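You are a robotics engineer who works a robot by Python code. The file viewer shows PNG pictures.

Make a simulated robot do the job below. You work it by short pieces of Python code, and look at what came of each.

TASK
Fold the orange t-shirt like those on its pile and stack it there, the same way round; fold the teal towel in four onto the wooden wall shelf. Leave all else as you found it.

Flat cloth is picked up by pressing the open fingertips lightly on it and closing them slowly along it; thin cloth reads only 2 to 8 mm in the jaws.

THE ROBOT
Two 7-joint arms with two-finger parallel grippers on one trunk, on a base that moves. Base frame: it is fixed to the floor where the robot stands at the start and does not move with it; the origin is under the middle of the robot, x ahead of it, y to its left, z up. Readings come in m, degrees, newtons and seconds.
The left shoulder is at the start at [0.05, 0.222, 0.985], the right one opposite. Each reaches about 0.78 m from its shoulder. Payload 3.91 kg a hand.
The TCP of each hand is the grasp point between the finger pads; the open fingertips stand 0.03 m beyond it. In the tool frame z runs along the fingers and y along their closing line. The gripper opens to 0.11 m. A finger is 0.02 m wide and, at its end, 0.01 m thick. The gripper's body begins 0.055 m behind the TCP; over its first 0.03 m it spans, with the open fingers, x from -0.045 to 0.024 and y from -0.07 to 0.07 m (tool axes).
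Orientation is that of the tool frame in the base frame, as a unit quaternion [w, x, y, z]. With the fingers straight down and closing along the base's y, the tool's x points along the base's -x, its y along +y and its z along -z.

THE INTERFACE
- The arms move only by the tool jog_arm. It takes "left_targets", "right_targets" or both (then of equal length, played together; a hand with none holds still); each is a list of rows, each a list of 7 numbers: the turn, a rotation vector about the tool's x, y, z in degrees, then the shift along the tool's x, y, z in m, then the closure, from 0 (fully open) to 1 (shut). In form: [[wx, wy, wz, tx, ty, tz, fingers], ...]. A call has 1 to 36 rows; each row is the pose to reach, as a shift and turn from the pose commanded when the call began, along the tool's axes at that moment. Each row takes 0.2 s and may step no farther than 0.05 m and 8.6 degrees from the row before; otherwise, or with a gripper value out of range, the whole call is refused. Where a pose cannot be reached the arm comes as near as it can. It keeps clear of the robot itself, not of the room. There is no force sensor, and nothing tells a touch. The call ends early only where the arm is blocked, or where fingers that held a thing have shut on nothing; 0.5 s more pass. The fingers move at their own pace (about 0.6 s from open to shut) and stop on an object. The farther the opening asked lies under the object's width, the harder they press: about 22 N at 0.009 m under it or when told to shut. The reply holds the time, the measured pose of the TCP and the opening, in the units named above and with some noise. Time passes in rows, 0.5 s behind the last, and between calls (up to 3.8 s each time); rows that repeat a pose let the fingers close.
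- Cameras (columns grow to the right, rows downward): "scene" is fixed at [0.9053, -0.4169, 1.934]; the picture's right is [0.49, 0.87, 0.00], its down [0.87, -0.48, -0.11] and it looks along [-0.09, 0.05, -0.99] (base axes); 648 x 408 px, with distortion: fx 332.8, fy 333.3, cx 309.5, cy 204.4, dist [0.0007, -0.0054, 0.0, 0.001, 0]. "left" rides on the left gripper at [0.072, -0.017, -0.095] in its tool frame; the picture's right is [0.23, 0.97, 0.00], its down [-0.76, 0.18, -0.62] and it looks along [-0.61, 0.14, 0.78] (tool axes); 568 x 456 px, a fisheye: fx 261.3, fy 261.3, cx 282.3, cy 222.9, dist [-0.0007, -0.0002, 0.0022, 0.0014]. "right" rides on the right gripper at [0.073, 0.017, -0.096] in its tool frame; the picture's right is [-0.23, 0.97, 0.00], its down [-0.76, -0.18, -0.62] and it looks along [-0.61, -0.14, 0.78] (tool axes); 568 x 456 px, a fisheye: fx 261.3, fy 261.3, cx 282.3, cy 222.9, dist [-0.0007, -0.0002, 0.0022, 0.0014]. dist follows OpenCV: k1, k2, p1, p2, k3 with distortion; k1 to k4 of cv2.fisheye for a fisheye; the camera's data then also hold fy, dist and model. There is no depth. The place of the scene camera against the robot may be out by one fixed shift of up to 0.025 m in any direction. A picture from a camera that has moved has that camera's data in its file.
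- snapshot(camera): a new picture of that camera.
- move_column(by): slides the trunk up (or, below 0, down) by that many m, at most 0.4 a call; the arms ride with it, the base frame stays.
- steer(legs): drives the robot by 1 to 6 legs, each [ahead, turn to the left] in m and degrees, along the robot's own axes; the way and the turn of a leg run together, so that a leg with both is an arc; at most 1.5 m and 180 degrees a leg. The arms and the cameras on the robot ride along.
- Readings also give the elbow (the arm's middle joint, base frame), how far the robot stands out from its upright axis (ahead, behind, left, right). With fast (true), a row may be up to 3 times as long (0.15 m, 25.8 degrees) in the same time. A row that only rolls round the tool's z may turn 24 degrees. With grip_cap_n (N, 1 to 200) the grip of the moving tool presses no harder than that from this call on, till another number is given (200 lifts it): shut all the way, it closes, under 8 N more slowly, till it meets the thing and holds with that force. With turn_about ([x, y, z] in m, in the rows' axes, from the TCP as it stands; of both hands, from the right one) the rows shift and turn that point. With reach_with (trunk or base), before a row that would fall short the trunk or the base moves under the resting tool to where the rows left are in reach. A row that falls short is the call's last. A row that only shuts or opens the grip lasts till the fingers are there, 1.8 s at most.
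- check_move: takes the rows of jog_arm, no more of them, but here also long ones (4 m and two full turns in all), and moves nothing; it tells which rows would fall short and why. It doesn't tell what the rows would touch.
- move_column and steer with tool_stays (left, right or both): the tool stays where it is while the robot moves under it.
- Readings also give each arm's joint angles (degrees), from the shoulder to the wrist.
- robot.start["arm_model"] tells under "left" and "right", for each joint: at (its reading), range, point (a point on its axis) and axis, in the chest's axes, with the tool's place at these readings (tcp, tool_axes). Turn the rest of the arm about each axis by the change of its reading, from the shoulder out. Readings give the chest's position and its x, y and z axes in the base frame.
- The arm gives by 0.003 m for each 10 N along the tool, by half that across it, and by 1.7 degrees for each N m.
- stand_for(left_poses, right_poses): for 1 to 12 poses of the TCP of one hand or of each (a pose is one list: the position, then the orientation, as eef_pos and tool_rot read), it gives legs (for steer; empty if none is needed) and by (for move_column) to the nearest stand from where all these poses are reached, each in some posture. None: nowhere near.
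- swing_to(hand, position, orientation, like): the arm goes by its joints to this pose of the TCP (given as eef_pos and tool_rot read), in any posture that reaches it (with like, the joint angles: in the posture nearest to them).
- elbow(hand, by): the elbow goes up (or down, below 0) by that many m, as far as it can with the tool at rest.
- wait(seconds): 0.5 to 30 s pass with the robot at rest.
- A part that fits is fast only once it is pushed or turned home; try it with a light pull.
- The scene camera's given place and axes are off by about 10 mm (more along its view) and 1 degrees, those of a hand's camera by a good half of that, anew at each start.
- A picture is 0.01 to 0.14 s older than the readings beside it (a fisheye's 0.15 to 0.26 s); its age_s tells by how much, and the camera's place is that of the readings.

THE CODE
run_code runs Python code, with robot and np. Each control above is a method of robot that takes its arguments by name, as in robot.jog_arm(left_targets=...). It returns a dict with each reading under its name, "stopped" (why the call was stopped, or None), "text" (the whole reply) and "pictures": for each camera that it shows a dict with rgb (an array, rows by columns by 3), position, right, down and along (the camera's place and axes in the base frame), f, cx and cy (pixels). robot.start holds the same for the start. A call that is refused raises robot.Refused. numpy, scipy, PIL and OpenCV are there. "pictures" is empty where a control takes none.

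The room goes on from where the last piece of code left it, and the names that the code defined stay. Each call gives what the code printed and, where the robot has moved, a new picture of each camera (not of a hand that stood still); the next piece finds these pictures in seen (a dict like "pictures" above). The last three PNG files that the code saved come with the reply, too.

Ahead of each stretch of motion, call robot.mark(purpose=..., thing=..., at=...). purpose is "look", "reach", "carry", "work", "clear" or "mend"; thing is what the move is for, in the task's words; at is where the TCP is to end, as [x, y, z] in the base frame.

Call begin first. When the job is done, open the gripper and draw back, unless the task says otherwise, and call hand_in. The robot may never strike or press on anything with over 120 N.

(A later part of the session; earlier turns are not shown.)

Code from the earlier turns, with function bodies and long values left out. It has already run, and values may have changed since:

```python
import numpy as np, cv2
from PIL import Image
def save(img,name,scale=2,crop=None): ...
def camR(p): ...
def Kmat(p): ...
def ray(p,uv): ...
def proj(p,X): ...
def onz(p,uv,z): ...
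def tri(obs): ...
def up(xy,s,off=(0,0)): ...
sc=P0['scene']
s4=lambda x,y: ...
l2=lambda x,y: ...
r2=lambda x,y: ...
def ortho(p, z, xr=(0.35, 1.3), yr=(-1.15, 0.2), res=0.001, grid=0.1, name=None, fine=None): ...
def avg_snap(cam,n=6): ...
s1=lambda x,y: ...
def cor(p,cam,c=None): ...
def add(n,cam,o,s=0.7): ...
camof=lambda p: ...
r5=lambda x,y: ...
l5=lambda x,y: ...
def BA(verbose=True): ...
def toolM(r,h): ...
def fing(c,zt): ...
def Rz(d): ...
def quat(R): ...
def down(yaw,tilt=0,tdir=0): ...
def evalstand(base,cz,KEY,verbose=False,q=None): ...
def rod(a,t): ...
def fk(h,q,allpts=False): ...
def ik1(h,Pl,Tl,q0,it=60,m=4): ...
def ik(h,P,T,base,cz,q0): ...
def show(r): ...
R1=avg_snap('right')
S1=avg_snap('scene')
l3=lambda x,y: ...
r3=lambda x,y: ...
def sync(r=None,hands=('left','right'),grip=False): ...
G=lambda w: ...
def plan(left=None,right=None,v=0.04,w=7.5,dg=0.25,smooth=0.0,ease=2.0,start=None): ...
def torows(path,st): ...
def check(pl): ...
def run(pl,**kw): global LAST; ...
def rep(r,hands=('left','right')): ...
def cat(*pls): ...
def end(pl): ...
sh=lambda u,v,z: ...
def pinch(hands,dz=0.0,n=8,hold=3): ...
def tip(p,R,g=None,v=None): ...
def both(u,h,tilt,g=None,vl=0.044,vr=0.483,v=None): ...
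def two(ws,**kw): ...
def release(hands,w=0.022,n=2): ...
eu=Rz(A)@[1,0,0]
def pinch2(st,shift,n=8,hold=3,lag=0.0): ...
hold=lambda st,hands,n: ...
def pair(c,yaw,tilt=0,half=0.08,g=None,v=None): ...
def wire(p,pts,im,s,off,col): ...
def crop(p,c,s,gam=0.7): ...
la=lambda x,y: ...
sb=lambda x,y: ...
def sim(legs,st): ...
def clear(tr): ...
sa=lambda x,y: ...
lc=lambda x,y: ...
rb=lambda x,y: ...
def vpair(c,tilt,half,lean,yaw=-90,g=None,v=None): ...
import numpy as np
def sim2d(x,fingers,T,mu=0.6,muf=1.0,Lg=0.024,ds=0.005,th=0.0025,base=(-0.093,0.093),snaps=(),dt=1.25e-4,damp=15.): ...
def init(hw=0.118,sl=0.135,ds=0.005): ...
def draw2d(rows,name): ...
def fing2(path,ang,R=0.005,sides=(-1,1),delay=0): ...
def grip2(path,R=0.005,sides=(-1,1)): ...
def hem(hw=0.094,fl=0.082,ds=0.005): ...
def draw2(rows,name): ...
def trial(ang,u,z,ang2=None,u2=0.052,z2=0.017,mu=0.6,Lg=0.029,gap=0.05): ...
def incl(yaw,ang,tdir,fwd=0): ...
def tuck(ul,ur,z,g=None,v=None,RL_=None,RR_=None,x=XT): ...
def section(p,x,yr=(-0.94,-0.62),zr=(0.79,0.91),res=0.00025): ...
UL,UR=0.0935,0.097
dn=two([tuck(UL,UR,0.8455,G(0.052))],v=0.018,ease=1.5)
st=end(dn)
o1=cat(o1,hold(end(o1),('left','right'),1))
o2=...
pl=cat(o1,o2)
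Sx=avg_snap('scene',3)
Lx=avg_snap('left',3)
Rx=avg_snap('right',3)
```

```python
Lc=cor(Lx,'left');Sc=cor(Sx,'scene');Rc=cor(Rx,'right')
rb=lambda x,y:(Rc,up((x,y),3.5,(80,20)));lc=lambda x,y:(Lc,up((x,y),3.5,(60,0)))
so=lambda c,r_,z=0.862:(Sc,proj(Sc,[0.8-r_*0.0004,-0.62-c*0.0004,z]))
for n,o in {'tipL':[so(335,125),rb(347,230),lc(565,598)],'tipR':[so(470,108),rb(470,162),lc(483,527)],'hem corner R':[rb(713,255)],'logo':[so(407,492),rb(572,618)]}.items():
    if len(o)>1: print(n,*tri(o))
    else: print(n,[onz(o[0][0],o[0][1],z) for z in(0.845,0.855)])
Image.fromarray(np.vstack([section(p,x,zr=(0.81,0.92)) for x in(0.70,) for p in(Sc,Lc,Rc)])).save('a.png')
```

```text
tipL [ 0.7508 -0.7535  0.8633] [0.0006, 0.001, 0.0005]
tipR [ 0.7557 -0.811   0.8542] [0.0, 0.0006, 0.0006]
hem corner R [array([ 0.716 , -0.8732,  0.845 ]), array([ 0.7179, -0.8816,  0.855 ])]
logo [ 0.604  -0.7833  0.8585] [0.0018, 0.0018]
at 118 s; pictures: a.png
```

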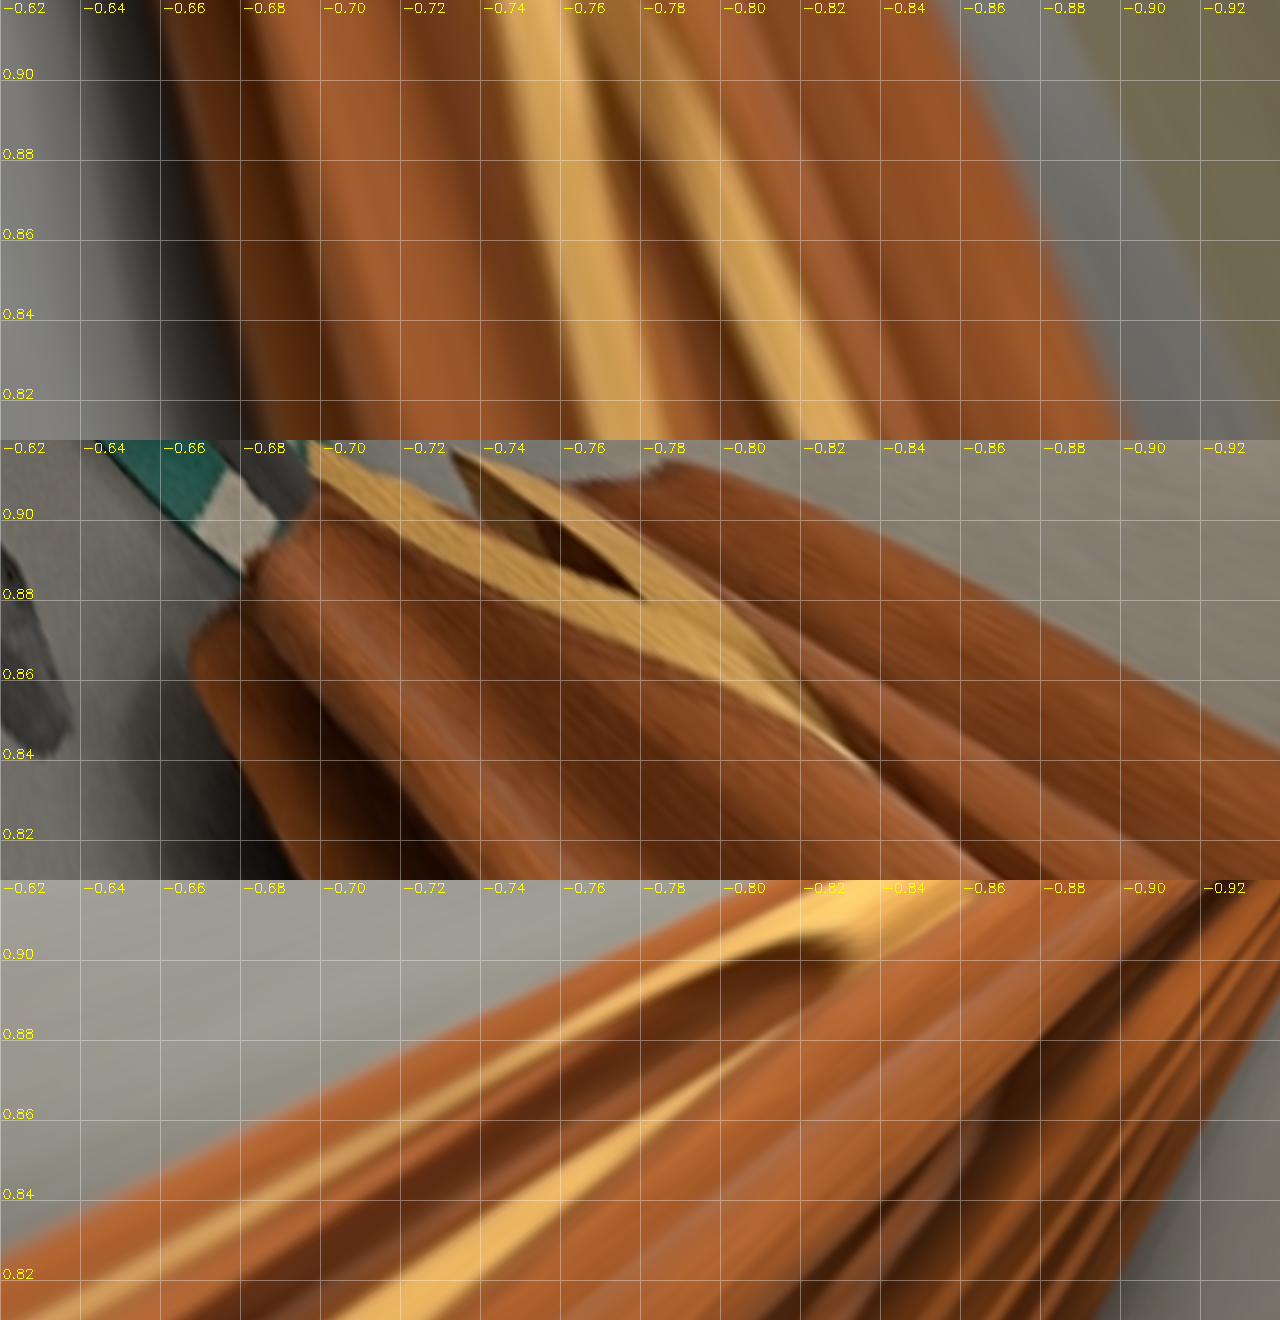

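```python
Rv=down(0)
a=plan(right=[tip((0.672,-0.81,0.915),down(0,8,90),1.0),tip((0.672,-0.783,0.885),Rv,1.0,0.025),tip((0.672,-0.783,0.858),Rv,1.0,0.012)],v=0.035,smooth=0.5,ease=1.5)
b=plan(right=[tip((0.672,-0.783,0.858),Rv,G(0.075))],dg=0.08,ease=0,start=end(a))
pl=cat(a,b);c=check(pl)
robot.mark(purpose='mend',thing='orange t-shirt',at=pl['right'][-1][0].tolist())
r=run(pl)
Sx=avg_snap('scene',3);Lx=avg_snap('left',3);Rx=avg_snap('right',3)
ortho(cor(Sx,'scene'),0.862,name='a.png',xr=(0.45,0.8),yr=(-0.95,-0.62),res=0.0005,grid=0.05)
Image.fromarray(crop(Rx,(40,20,520,300),2.5,0.9)).save('b.png')
Image.fromarray(crop(Lx,(60,0,420,280),3,0.8)).save('c.png')
```

```text
check 19 rows: every row is in reach
right at [ 0.6726 -0.7834  0.8885] err mm [ 0.6 -0.4  0.5] deg 0.28 w 0.0741 q [88, 36, -102, 94, -93, 76, 37] elb [0.438, -0.935, 1.148]
t 122.5 chest [0.2999, -0.4696, 1.1627]
at 123 s; pictures: scene, right, a.png, b.png, c.png
```

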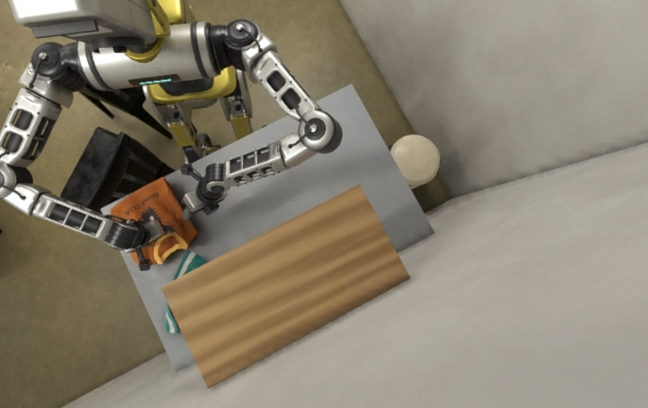

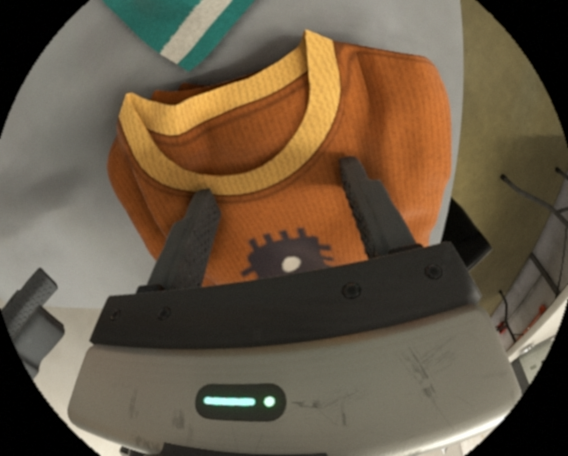

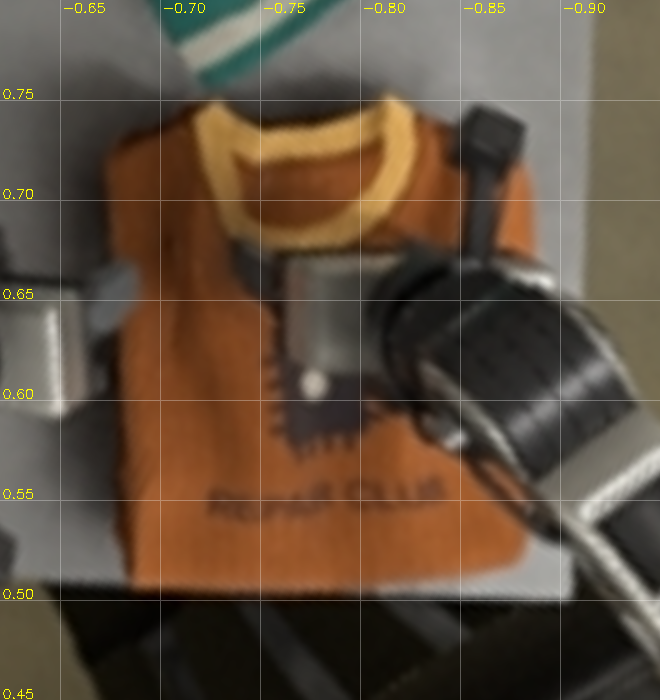

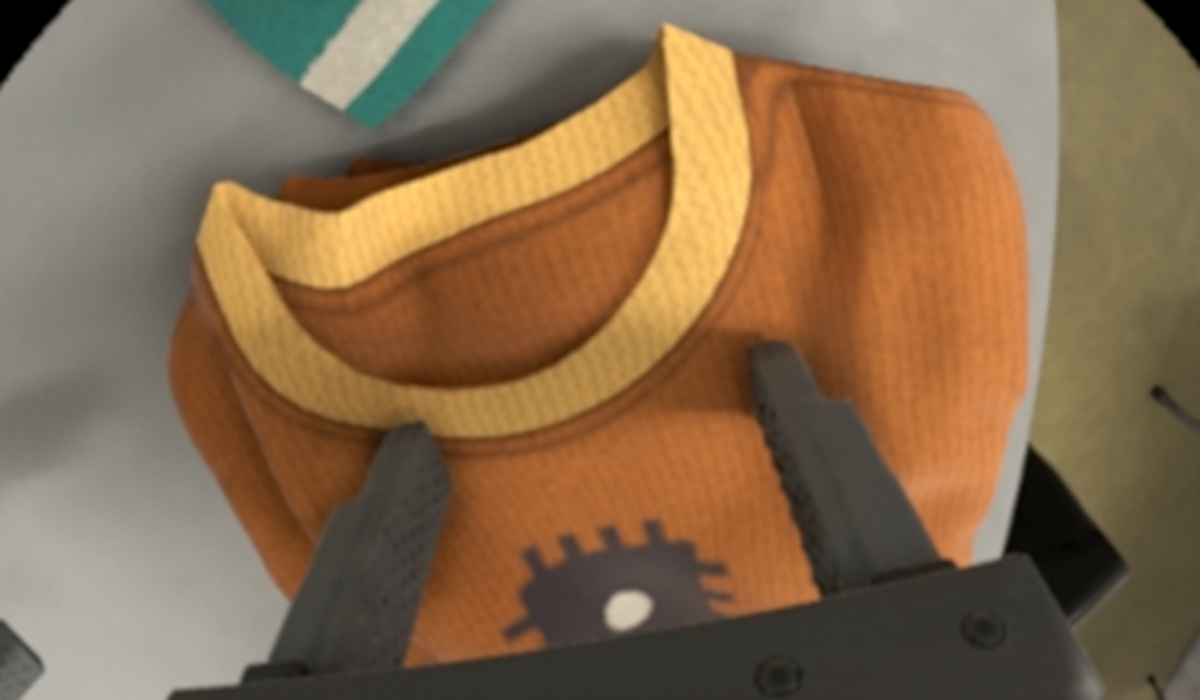

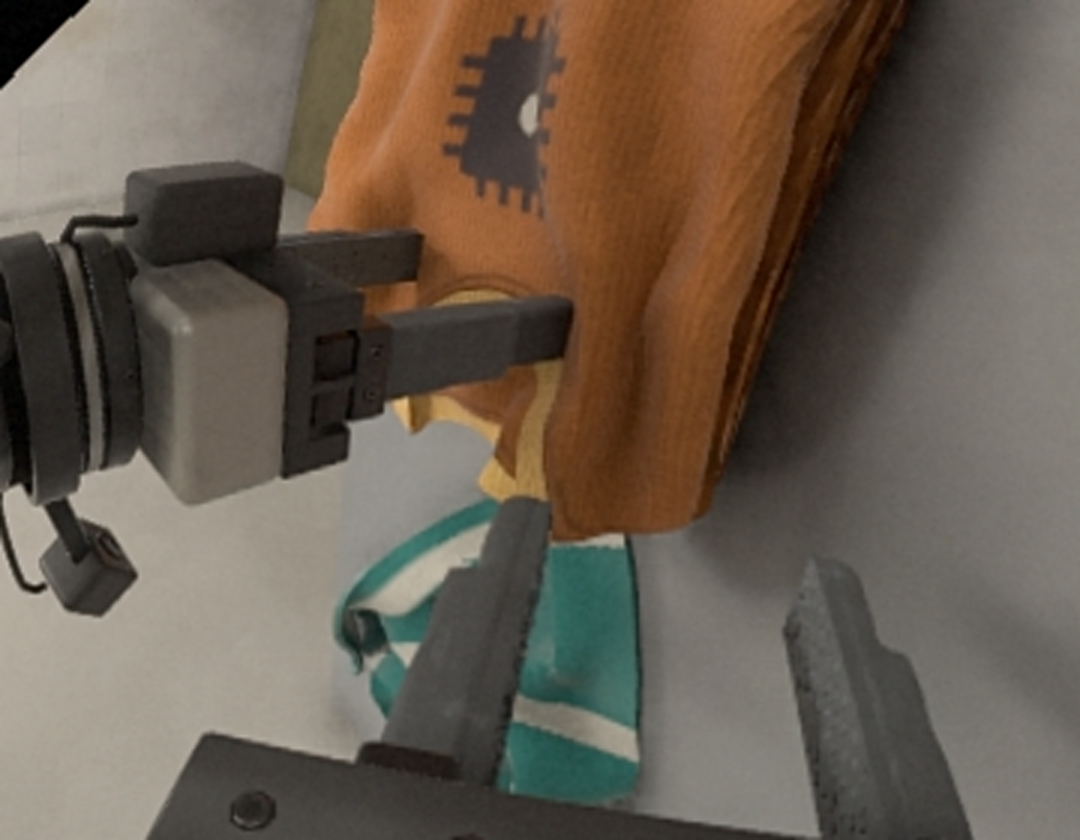

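```python
pl=plan(left=[tip((0.665,-0.61,0.95),None if False else down(184,30,-86),None),tip((0.65,-0.50,1.0),down(200,10,-70),None)],
        right=[tip((0.675,-0.783,0.91),Rv,None,0.025),tip((0.79,-0.80,0.975),down(0,42,0),G(0.05))],v=0.035,smooth=0.6,ease=1.5)
c=check(pl)
robot.mark(purpose='reach',thing='teal towel',at=pl['right'][-1][0].tolist())
r=run(pl)
Sx=avg_snap('scene',3);Lx=avg_snap('left',4);Rx=avg_snap('right',6)
ortho(cor(Rx,'right'),0.82,name='a.png',xr=(0.72,1.08),yr=(-0.97,-0.62),res=0.00035,grid=0.05)
Image.fromarray(crop(Rx,(100,0,450,260),3.5,0.8)).save('b.png')
Image.fromarray(crop(Lx,(0,0,300,330),3.5,0.8)).save('c.png')
```

```text
check 10 rows: every row is in reach
left at [ 0.6479 -0.495   1.0301] err mm [-0.3  0.1  0.6] deg 0.15 w 0.051 q [124, 41, -114, 131, -77, 66, -54] elb [0.684, -0.188, 1.289]
right at [ 0.77   -0.7996  0.9975] err mm [0.1 0.4 0.2] deg 0.26 w 0.0513 q [90, 44, -94, 103, -122, 54, 48] elb [0.402, -0.958, 1.161]
t 125.3 chest [0.3001, -0.4697, 1.1637]
at 125 s; pictures: scene, right, left, a.png, b.png, c.png
```

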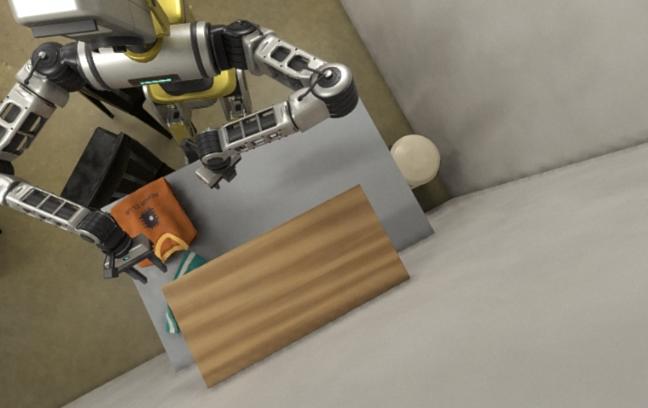

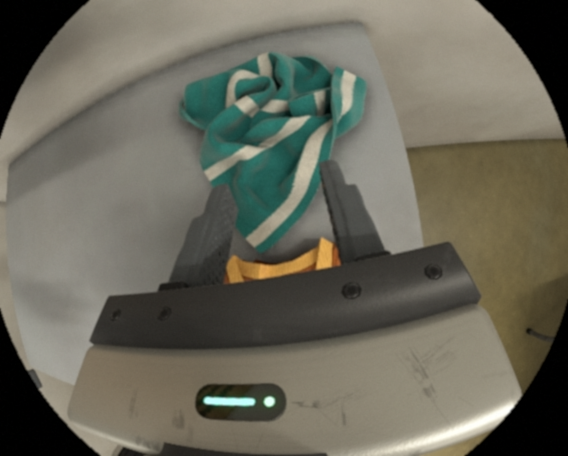

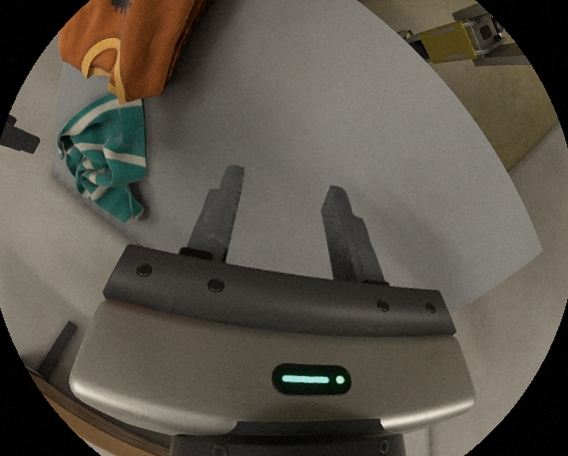

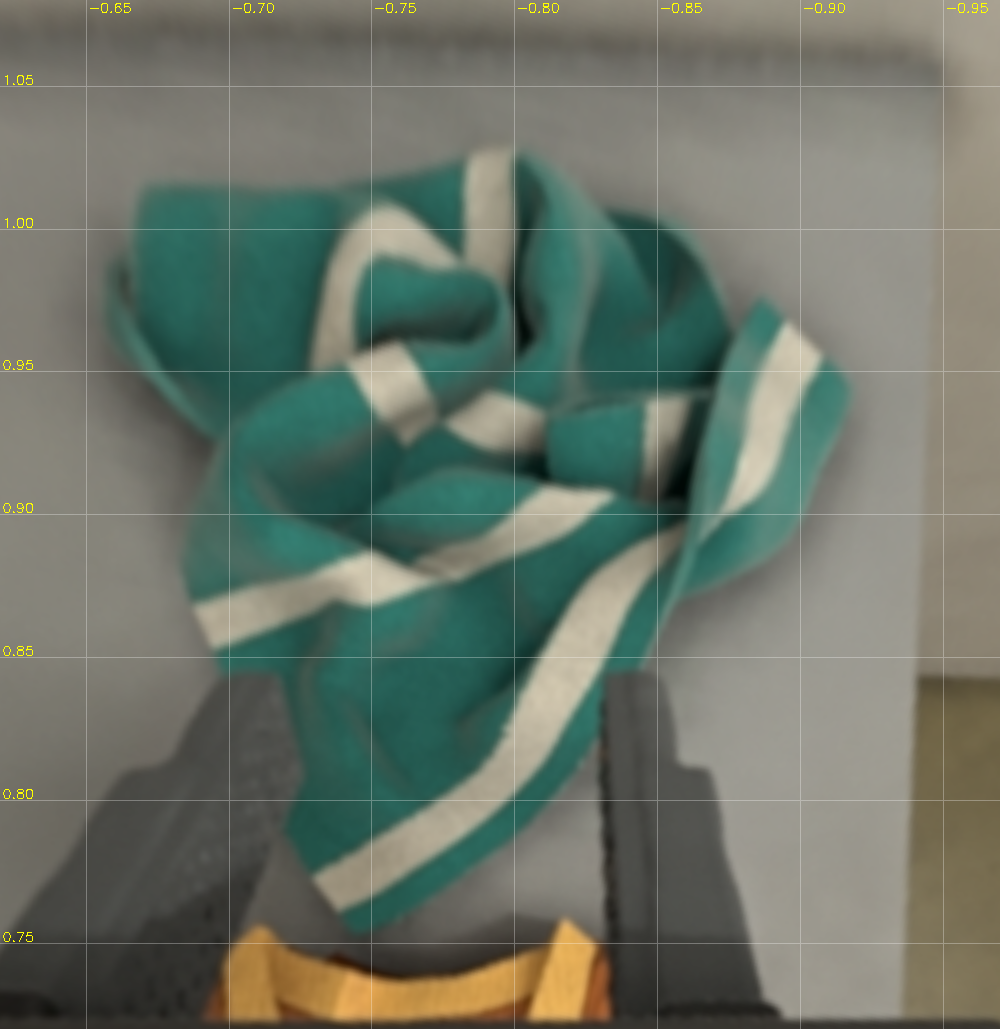

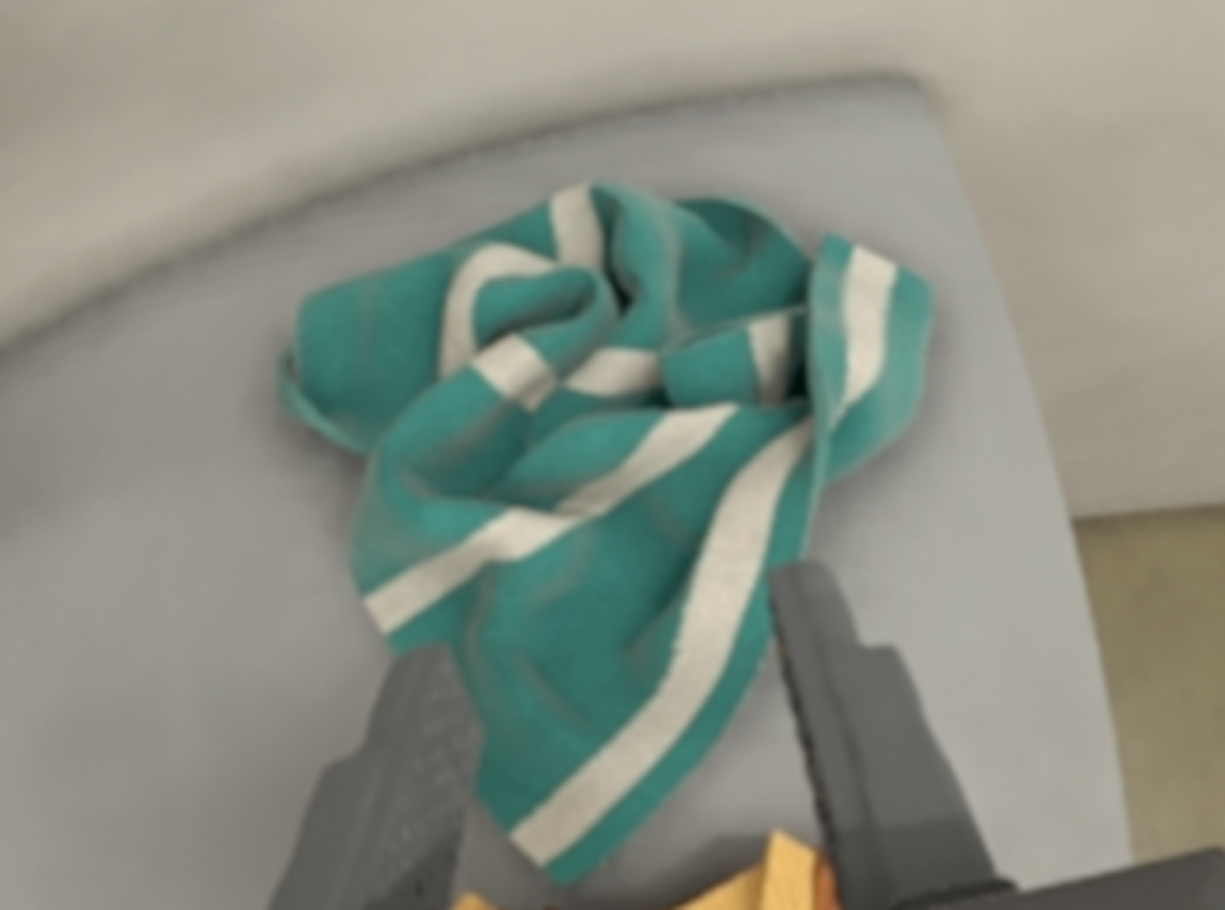

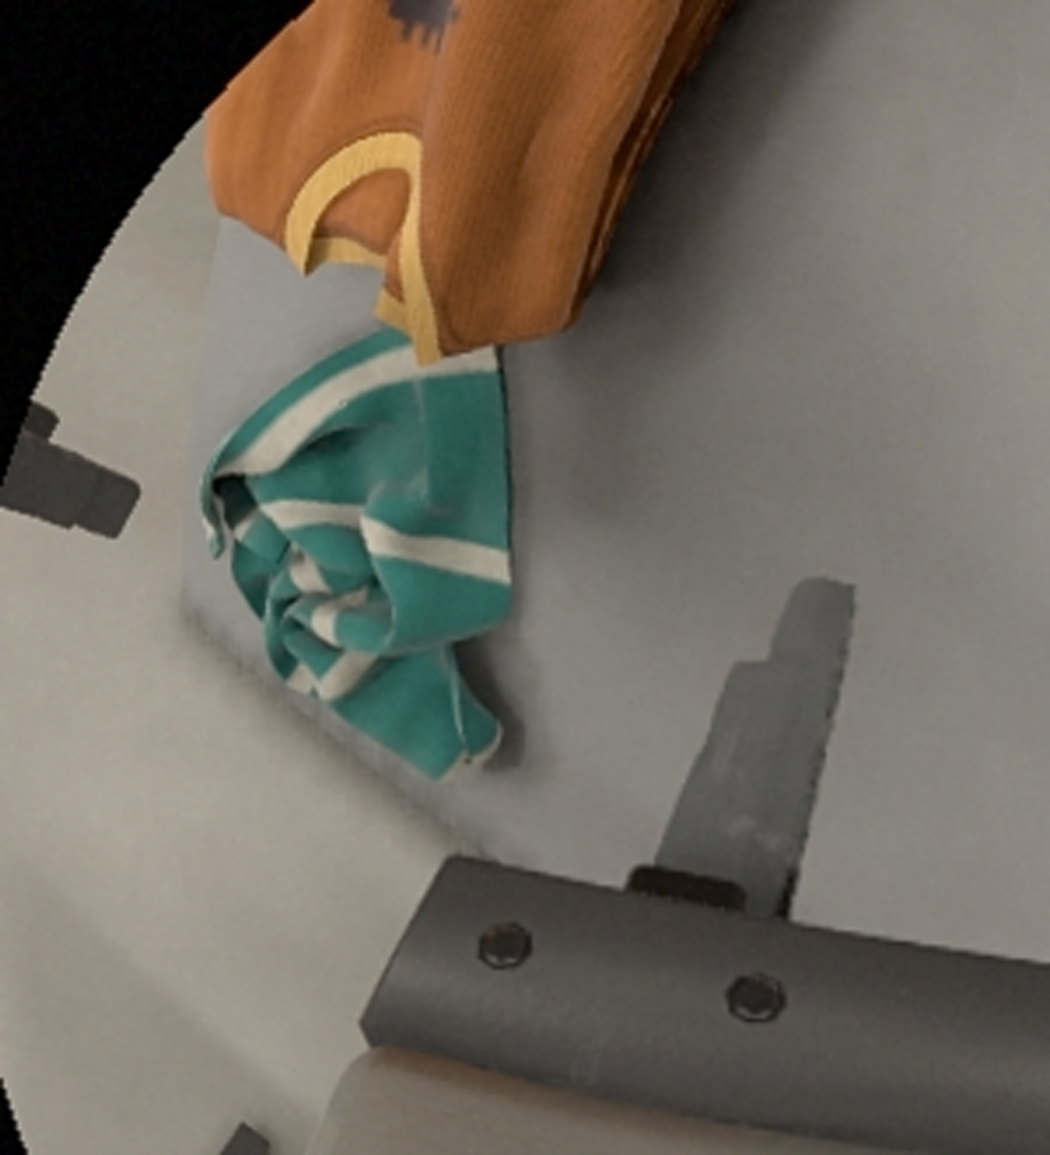

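```python
Lc=cor(Lx,'left');Sc=cor(Sx,'scene');Rc=cor(Rx,'right');R1c=cor(R1,'right');R5=Rx;L5=Lx
Image.fromarray(np.hstack([crop(R1,(205,145,325,265),7,0.8),crop(Sx,(150,235,270,355),7,0.8)])).save('a.png')
rb=lambda x,y:(Rc,up((x,y),3.5,(100,0)));lc=lambda x,y:(Lc,up((x,y),3.5,(0,0)))
for n,o in {'A stripe in':[rb(512,834),lc(497,372),r3(508,483)],'stripe2 a':[rb(387,636),lc(510,552),r3(589,571)],'stripe2 b':[rb(362,600),lc(510,584),r3(599,587)],'B':[rb(827,235),lc(218,558),r3(388,738)]}.items():
    o=[(R1c,q[1]) if q[0] is R1 else q for q in o];print(n,*tri(o))
ortho(Sc,0.865,name='b.png',xr=(0.45,0.8),yr=(-0.95,-0.62),res=0.0005,grid=0.05);
```

```text
A stripe in [ 0.7722 -0.7263  0.8003] [0.0027, 0.0003, 0.0025]
stripe2 a [ 0.8558 -0.6882  0.8004] [0.0023, 0.0018, 0.0011]
stripe2 b [ 0.8705 -0.6821  0.8036] [0.0036, 0.0016, 0.002]
B [ 0.9687 -0.8867  0.8207] [0.0048, 0.0008, 0.004]
at 125 s; pictures: a.png, b.png
```

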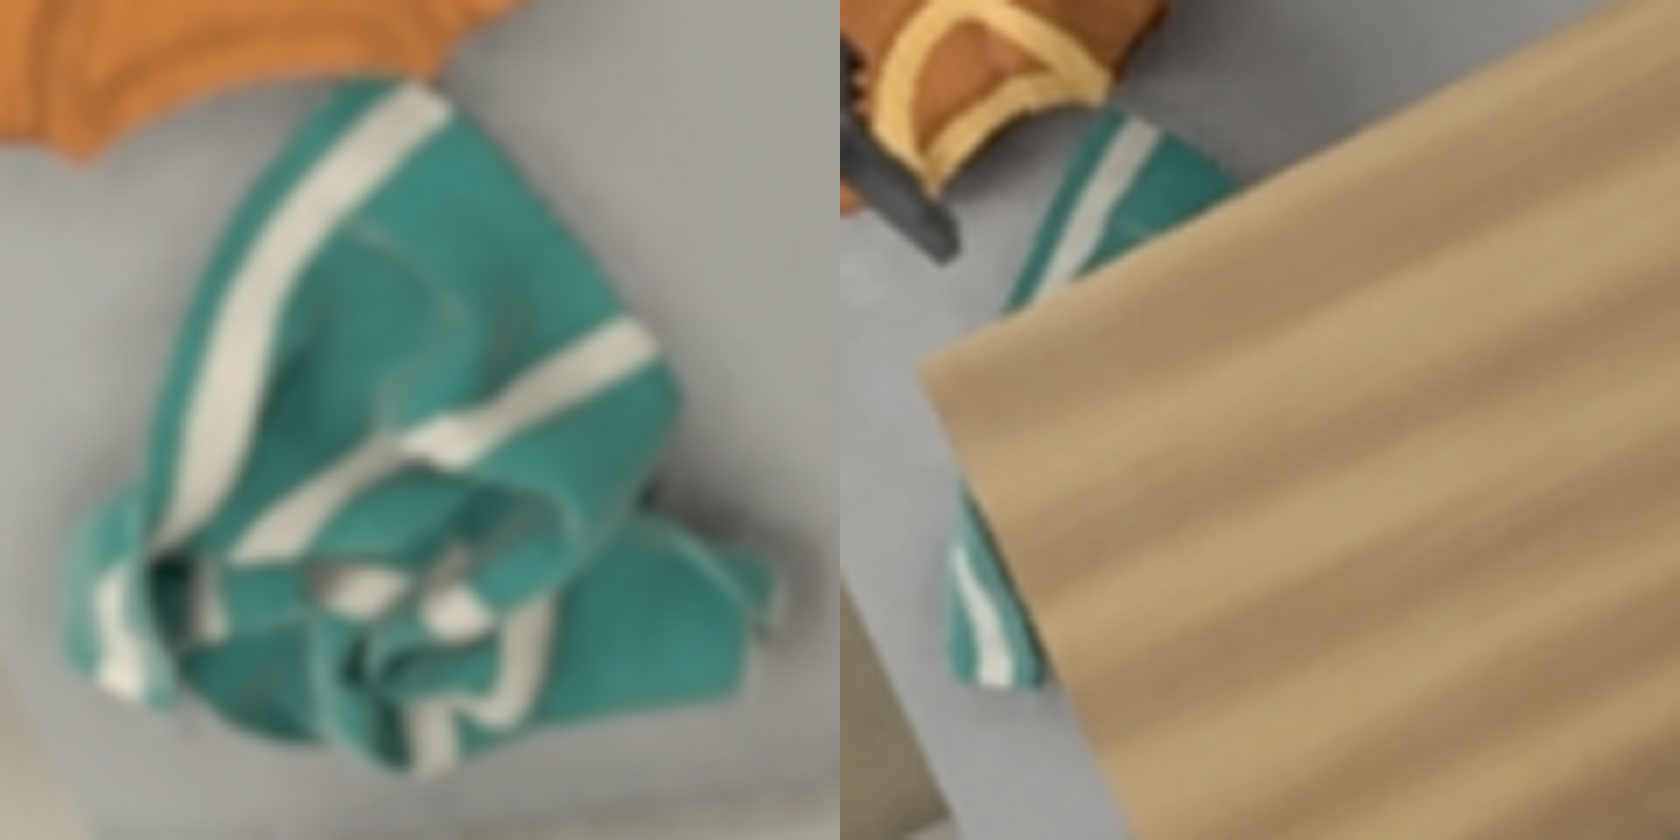

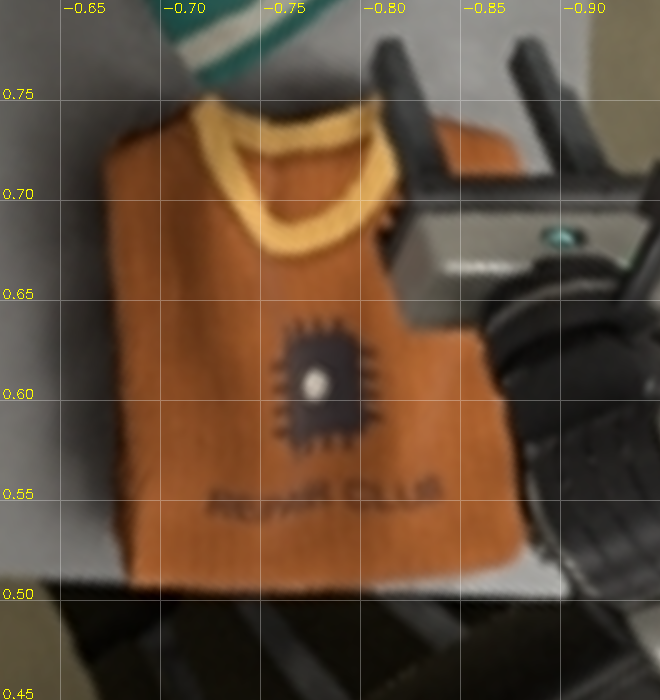

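```python
KEY4=[]
for n,yaw,tl,td in(('A vert y',180,0,0),('A y tilt10',180,10,0),('A x tilt20',-80,20,-80),('A x tilt10',-80,10,-80)):
    a=tip((0.785,-0.745,0.802),down(yaw,tl,td));KEY4.append((n,a[0],a[1],None,None))
for n,yaw,tl,td in(('B25',-15,25,-15),('B35',-15,35,-15),('B45',-15,45,-15)):
    b=tip((0.955,-0.888,0.808),down(yaw,tl,td));KEY4.append((n,None,None,b[0],b[1]))
for legs in([[0.0,0]],[[0.04,0]],[[0.06,0]],[[0.075,3]]):
    tr=sim(legs,(0.30,-0.4697,-22.3))
    for cz in(1.164,1.10): print(legs,cz,tr[-1],clear(tr),evalstand(tr[-1],cz,KEY4))
```

```text
[[0.0, 0]] 1.164 [  0.3     -0.4697 -22.3   ] [0.088, 0.118] [('A vert y', 'l', 0.009, 2), ('B25', 'r', 0.047, 7), ('B35', 'r', 0.025, 3), ('B45', 'r', 0.01, 1)]
[[0.0, 0]] 1.1 [  0.3     -0.4697 -22.3   ] [0.088, 0.118] [('A vert y', 'l', 0.003, 1), ('B25', 'r', 0.033, 6), ('B35', 'r', 0.012, 2)]
[[0.04, 0]] 1.164 [  0.337   -0.4849 -22.3   ] [0.085, 0.119] [('B25', 'r', 0.014, 3)]
[[0.04, 0]] 1.1 [  0.337   -0.4849 -22.3   ] [0.085, 0.119] [('B25', 'r', 0.004, 1)]
[[0.06, 0]] 1.164 [  0.3555  -0.4925 -22.3   ] [0.083, 0.12] []
[[0.06, 0]] 1.1 [  0.3555  -0.4925 -22.3   ] [0.083, 0.12] []
[[0.075, 3]] 1.164 [  0.3701  -0.4963 -19.3   ] [0.082, 0.12] []
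[[0.075, 3]] 1.1 [  0.3701  -0.4963 -19.3   ] [0.082, 0.12] []
at 125 s; pictures: none, as the robot has not moved
```

```python
robot.mark(purpose='reach',thing='teal towel',at=[0.786,-0.745,0.83])
r=robot.steer(legs=[[0.055,2]]);LAST=r;show(r);sync(r)
RA=down(165);RB=down(-14,30,-14)
pl=plan(left=[tip((0.765,-0.70,0.93),RA,G(0.048)),tip((0.787,-0.745,0.865),RA,G(0.048),0.025)],
        right=[tip((0.90,-0.88,0.93),RB,G(0.04)),tip((0.925,-0.885,0.885),RB,G(0.04))],v=0.035,smooth=0.8,ease=1.5)
c=check(pl)
def elbows(pl,h):
    b=LAST['chest position'];hd=np.degrees(np.arctan2(LAST['chest axes'][0][1],LAST['chest axes'][0][0]));q=np.array(LAST[h+'_joint angles']);o=[]
    for p,R,g in pl[h]:
        q,e,a=ik(h,p,R,(b[0],b[1],hd),b[2],q);pts=fk(h,q,True)[2]@Rz(hd).T+b;o.append(np.r_[pts[3],pts[5]])
    return np.array(o)
print(elbows(pl,'left')[::3].round(2))
```

```text
stopped stopped in leg 1: the robot was blocked; the commanded pose is now the measured one
clock 129.8
left_eef_pos [0.6792, -0.5002, 1.0295]
left_tool_rot [0.016, -0.183, 0.979, -0.086]
left_grip_width 0.051
left_joint angles [123.9, 41.3, -113.7, 130.8, -76.7, 66.1, -54.3]
left_elbow [0.709, -0.193, 1.289]
right_eef_pos [0.807, -0.8023, 0.9971]
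right_tool_rot [-0.003, 0.933, 0.01, 0.359]
right_grip_width 0.0513
right_joint angles [89.6, 43.9, -94.3, 103.2, -121.5, 54.0, 48.3]
right_elbow [0.442, -0.968, 1.161]
robot x, y, heading [0.3269, -0.4792, -21.3]
stands out [0.6, 0.29, 0.47, 0.48]
chest position [0.3303, -0.4815, 1.1637]
trunk travel left (down, up) [-0.406, 0.077]
check 12 rows: every row is in reach
[[ 0.71 -0.2   1.29  0.67 -0.48  1.21]
 [ 0.74 -0.3   1.27  0.71 -0.57  1.19]
 [ 0.73 -0.39  1.23  0.76 -0.67  1.16]
 [ 0.7  -0.46  1.18  0.78 -0.73  1.11]]
at 130 s; pictures: scene, right, left
```

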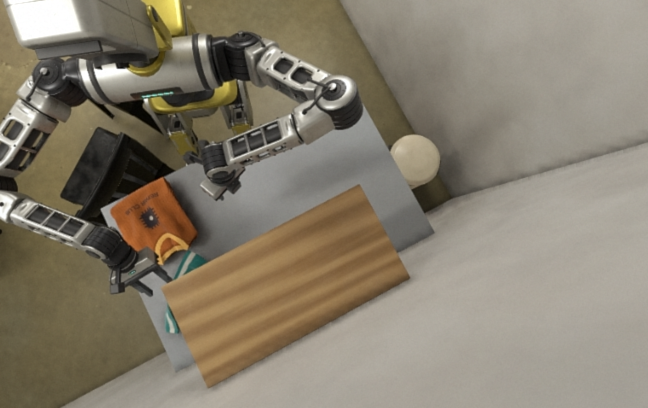

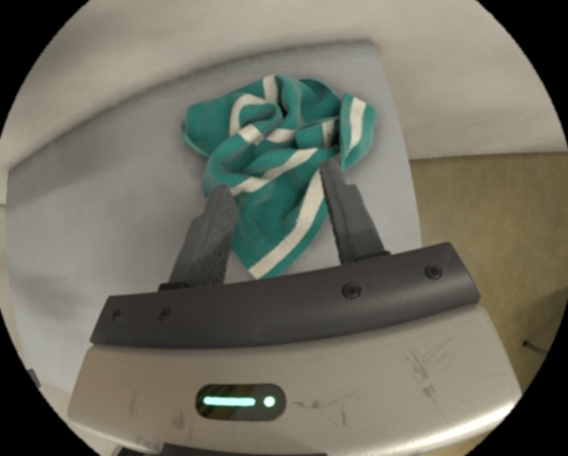

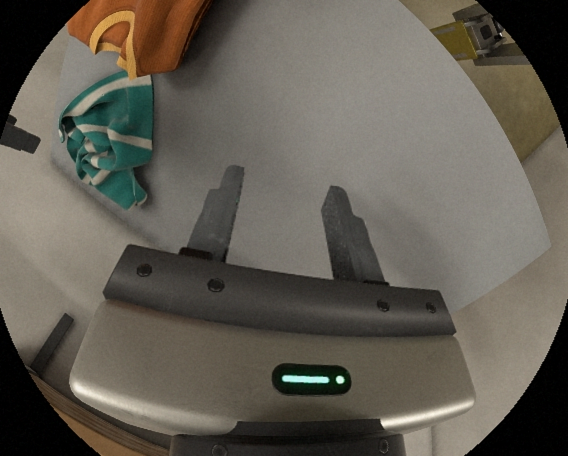

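```python
print(r['text'][:300])
Sx=avg_snap('scene',4)
d=np.abs(Sx['rgb'].astype(int)-S1['rgb'].astype(int)).max(2);d0=np.abs(Sx['rgb'].astype(int)-sc['rgb'].astype(int)).max(2)
Image.fromarray(np.hstack([crop(Sx,(40,0,460,400),2,0.7),cv2.resize(np.repeat(np.clip(d0[0:400,40:460]*4,0,255).astype(np.uint8)[...,None],3,2),None,fx=2,fy=2)])).save('a.png')
Image.fromarray(crop(Sx,(140,70,290,190),8,0.7)).save('b.png')
KEY4=[]
for n,yaw,tl,td in(('A',165,0,0),):
    a=tip((0.787,-0.745,0.80),down(yaw,tl,td));KEY4.append((n,a[0],a[1],None,None))
for n,yaw,tl,td in(('B30',-15,30,-15),('B35',-15,35,-15),('B40',-15,40,-15),('B45',-15,45,-15)):
    b=tip((0.958,-0.888,0.808),down(yaw,tl,td));KEY4.append((n,None,None,b[0],b[1]))
evalstand((0.3303,-0.4815,-21.3),1.164,KEY4,True)
```

```text
clock: 129.8
left_eef_pos: [0.6792, -0.5002, 1.0295]
left_tool_rot: [0.016, -0.183, 0.979, -0.086]
left_grip_width: 0.051
left_joint angles: [123.9, 41.3, -113.7, 130.8, -76.7, 66.1, -54.3]
left_elbow: [0.709, -0.193, 1.289]
right_eef_pos: [0.807, -0.8023, 0.9971]
right_tool_rot: [-0.003, 0.933, 0.0
A left [  80.  -19. -115.   28.  -75.   71. -127.] 0.0 0.1 elbow [ 0.67 -0.5   1.11]
B30 right [  75.   -4. -124.    6.  -60.   41.    3.] 0.009 1.5 elbow [ 0.57 -0.78  1.08]
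B35 right [  74.   -3. -125.    6.  -60.   36.    4.] 0.0 0.0 elbow [ 0.57 -0.78  1.07]
B40 right [  79.    7. -123.   30.  -86.   26.   30.] 0.0 0.0 elbow [ 0.56 -0.83  1.1 ]
B45 right [  82.    8. -132.   37.  -98.   18.   51.] 0.0 0.1 elbow [ 0.56 -0.84  1.11]
at 130 s; pictures: a.png, b.png
```

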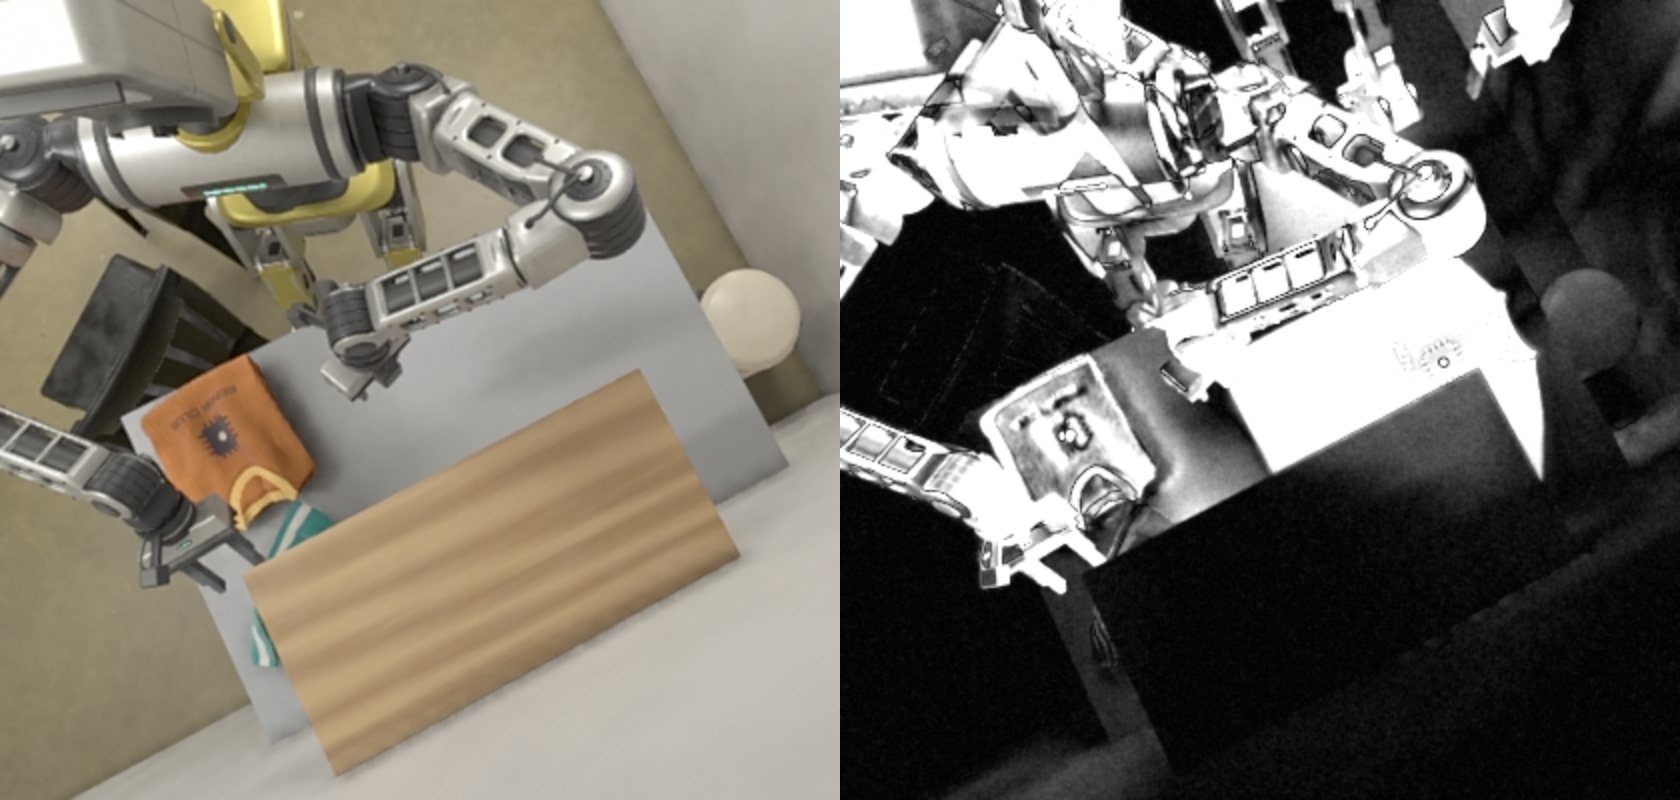

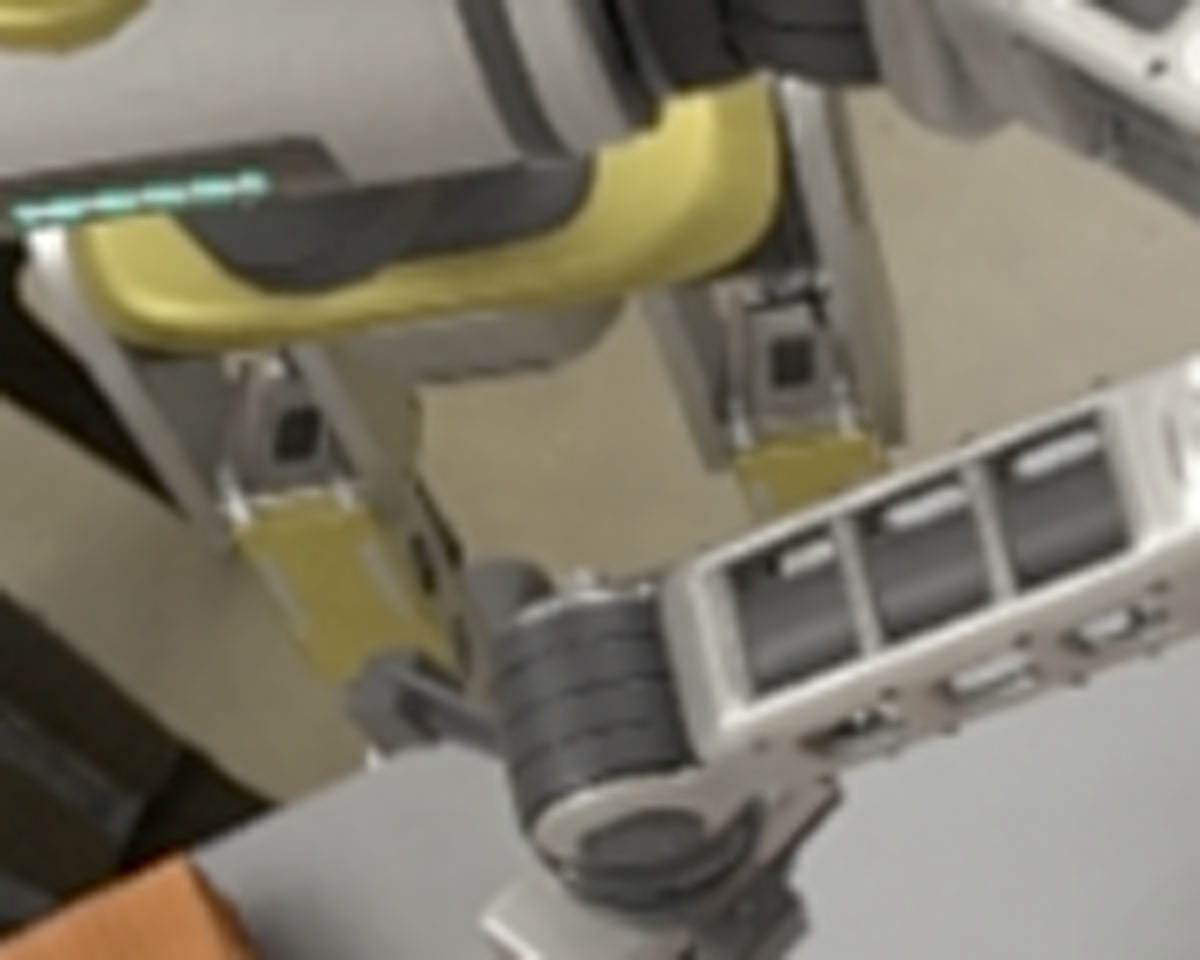

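```python
RA=down(165,5,-15);RB=down(-14,42,-14)
pl=plan(left=[tip((0.765,-0.70,0.93),RA,G(0.048)),tip((0.787,-0.745,0.865),RA,G(0.048),0.025)],
        right=[tip((0.89,-0.87,0.925),RB,G(0.045)),tip((0.92,-0.882,0.885),RB,G(0.045))],v=0.035,smooth=0.8,ease=1.5)
c=check(pl)
if 'every row' in c['text']:
    robot.mark(purpose='reach',thing='teal towel',at=pl['left'][-1][0].tolist())
    r=run(pl)
    L6=avg_snap('left',5);R6=avg_snap('right',6)
    Image.fromarray(crop(R6,(120,20,440,260),4,0.7)).save('a.png')
    Image.fromarray(crop(L6,(40,40,440,300),3.2,0.7)).save('b.png')
```

```text
check 12 rows: every row is in reach
left at [ 0.7846 -0.7446  0.8941] err mm [ 0.1 -0.3 -0.8] deg 0.19 w 0.048 q [91, -13, -114, 48, -78, 71, -115] elb [0.694, -0.473, 1.16]
right at [ 0.9006 -0.8778  0.9078] err mm [ 0.1 -0.7  0.5] deg 0.34 w 0.0453 q [79, 28, -94, 66, -126, 44, 48] elb [0.504, -0.916, 1.112]
t 132.7 chest [0.3305, -0.4817, 1.1637]
at 133 s; pictures: scene, right, left, a.png, b.png
```

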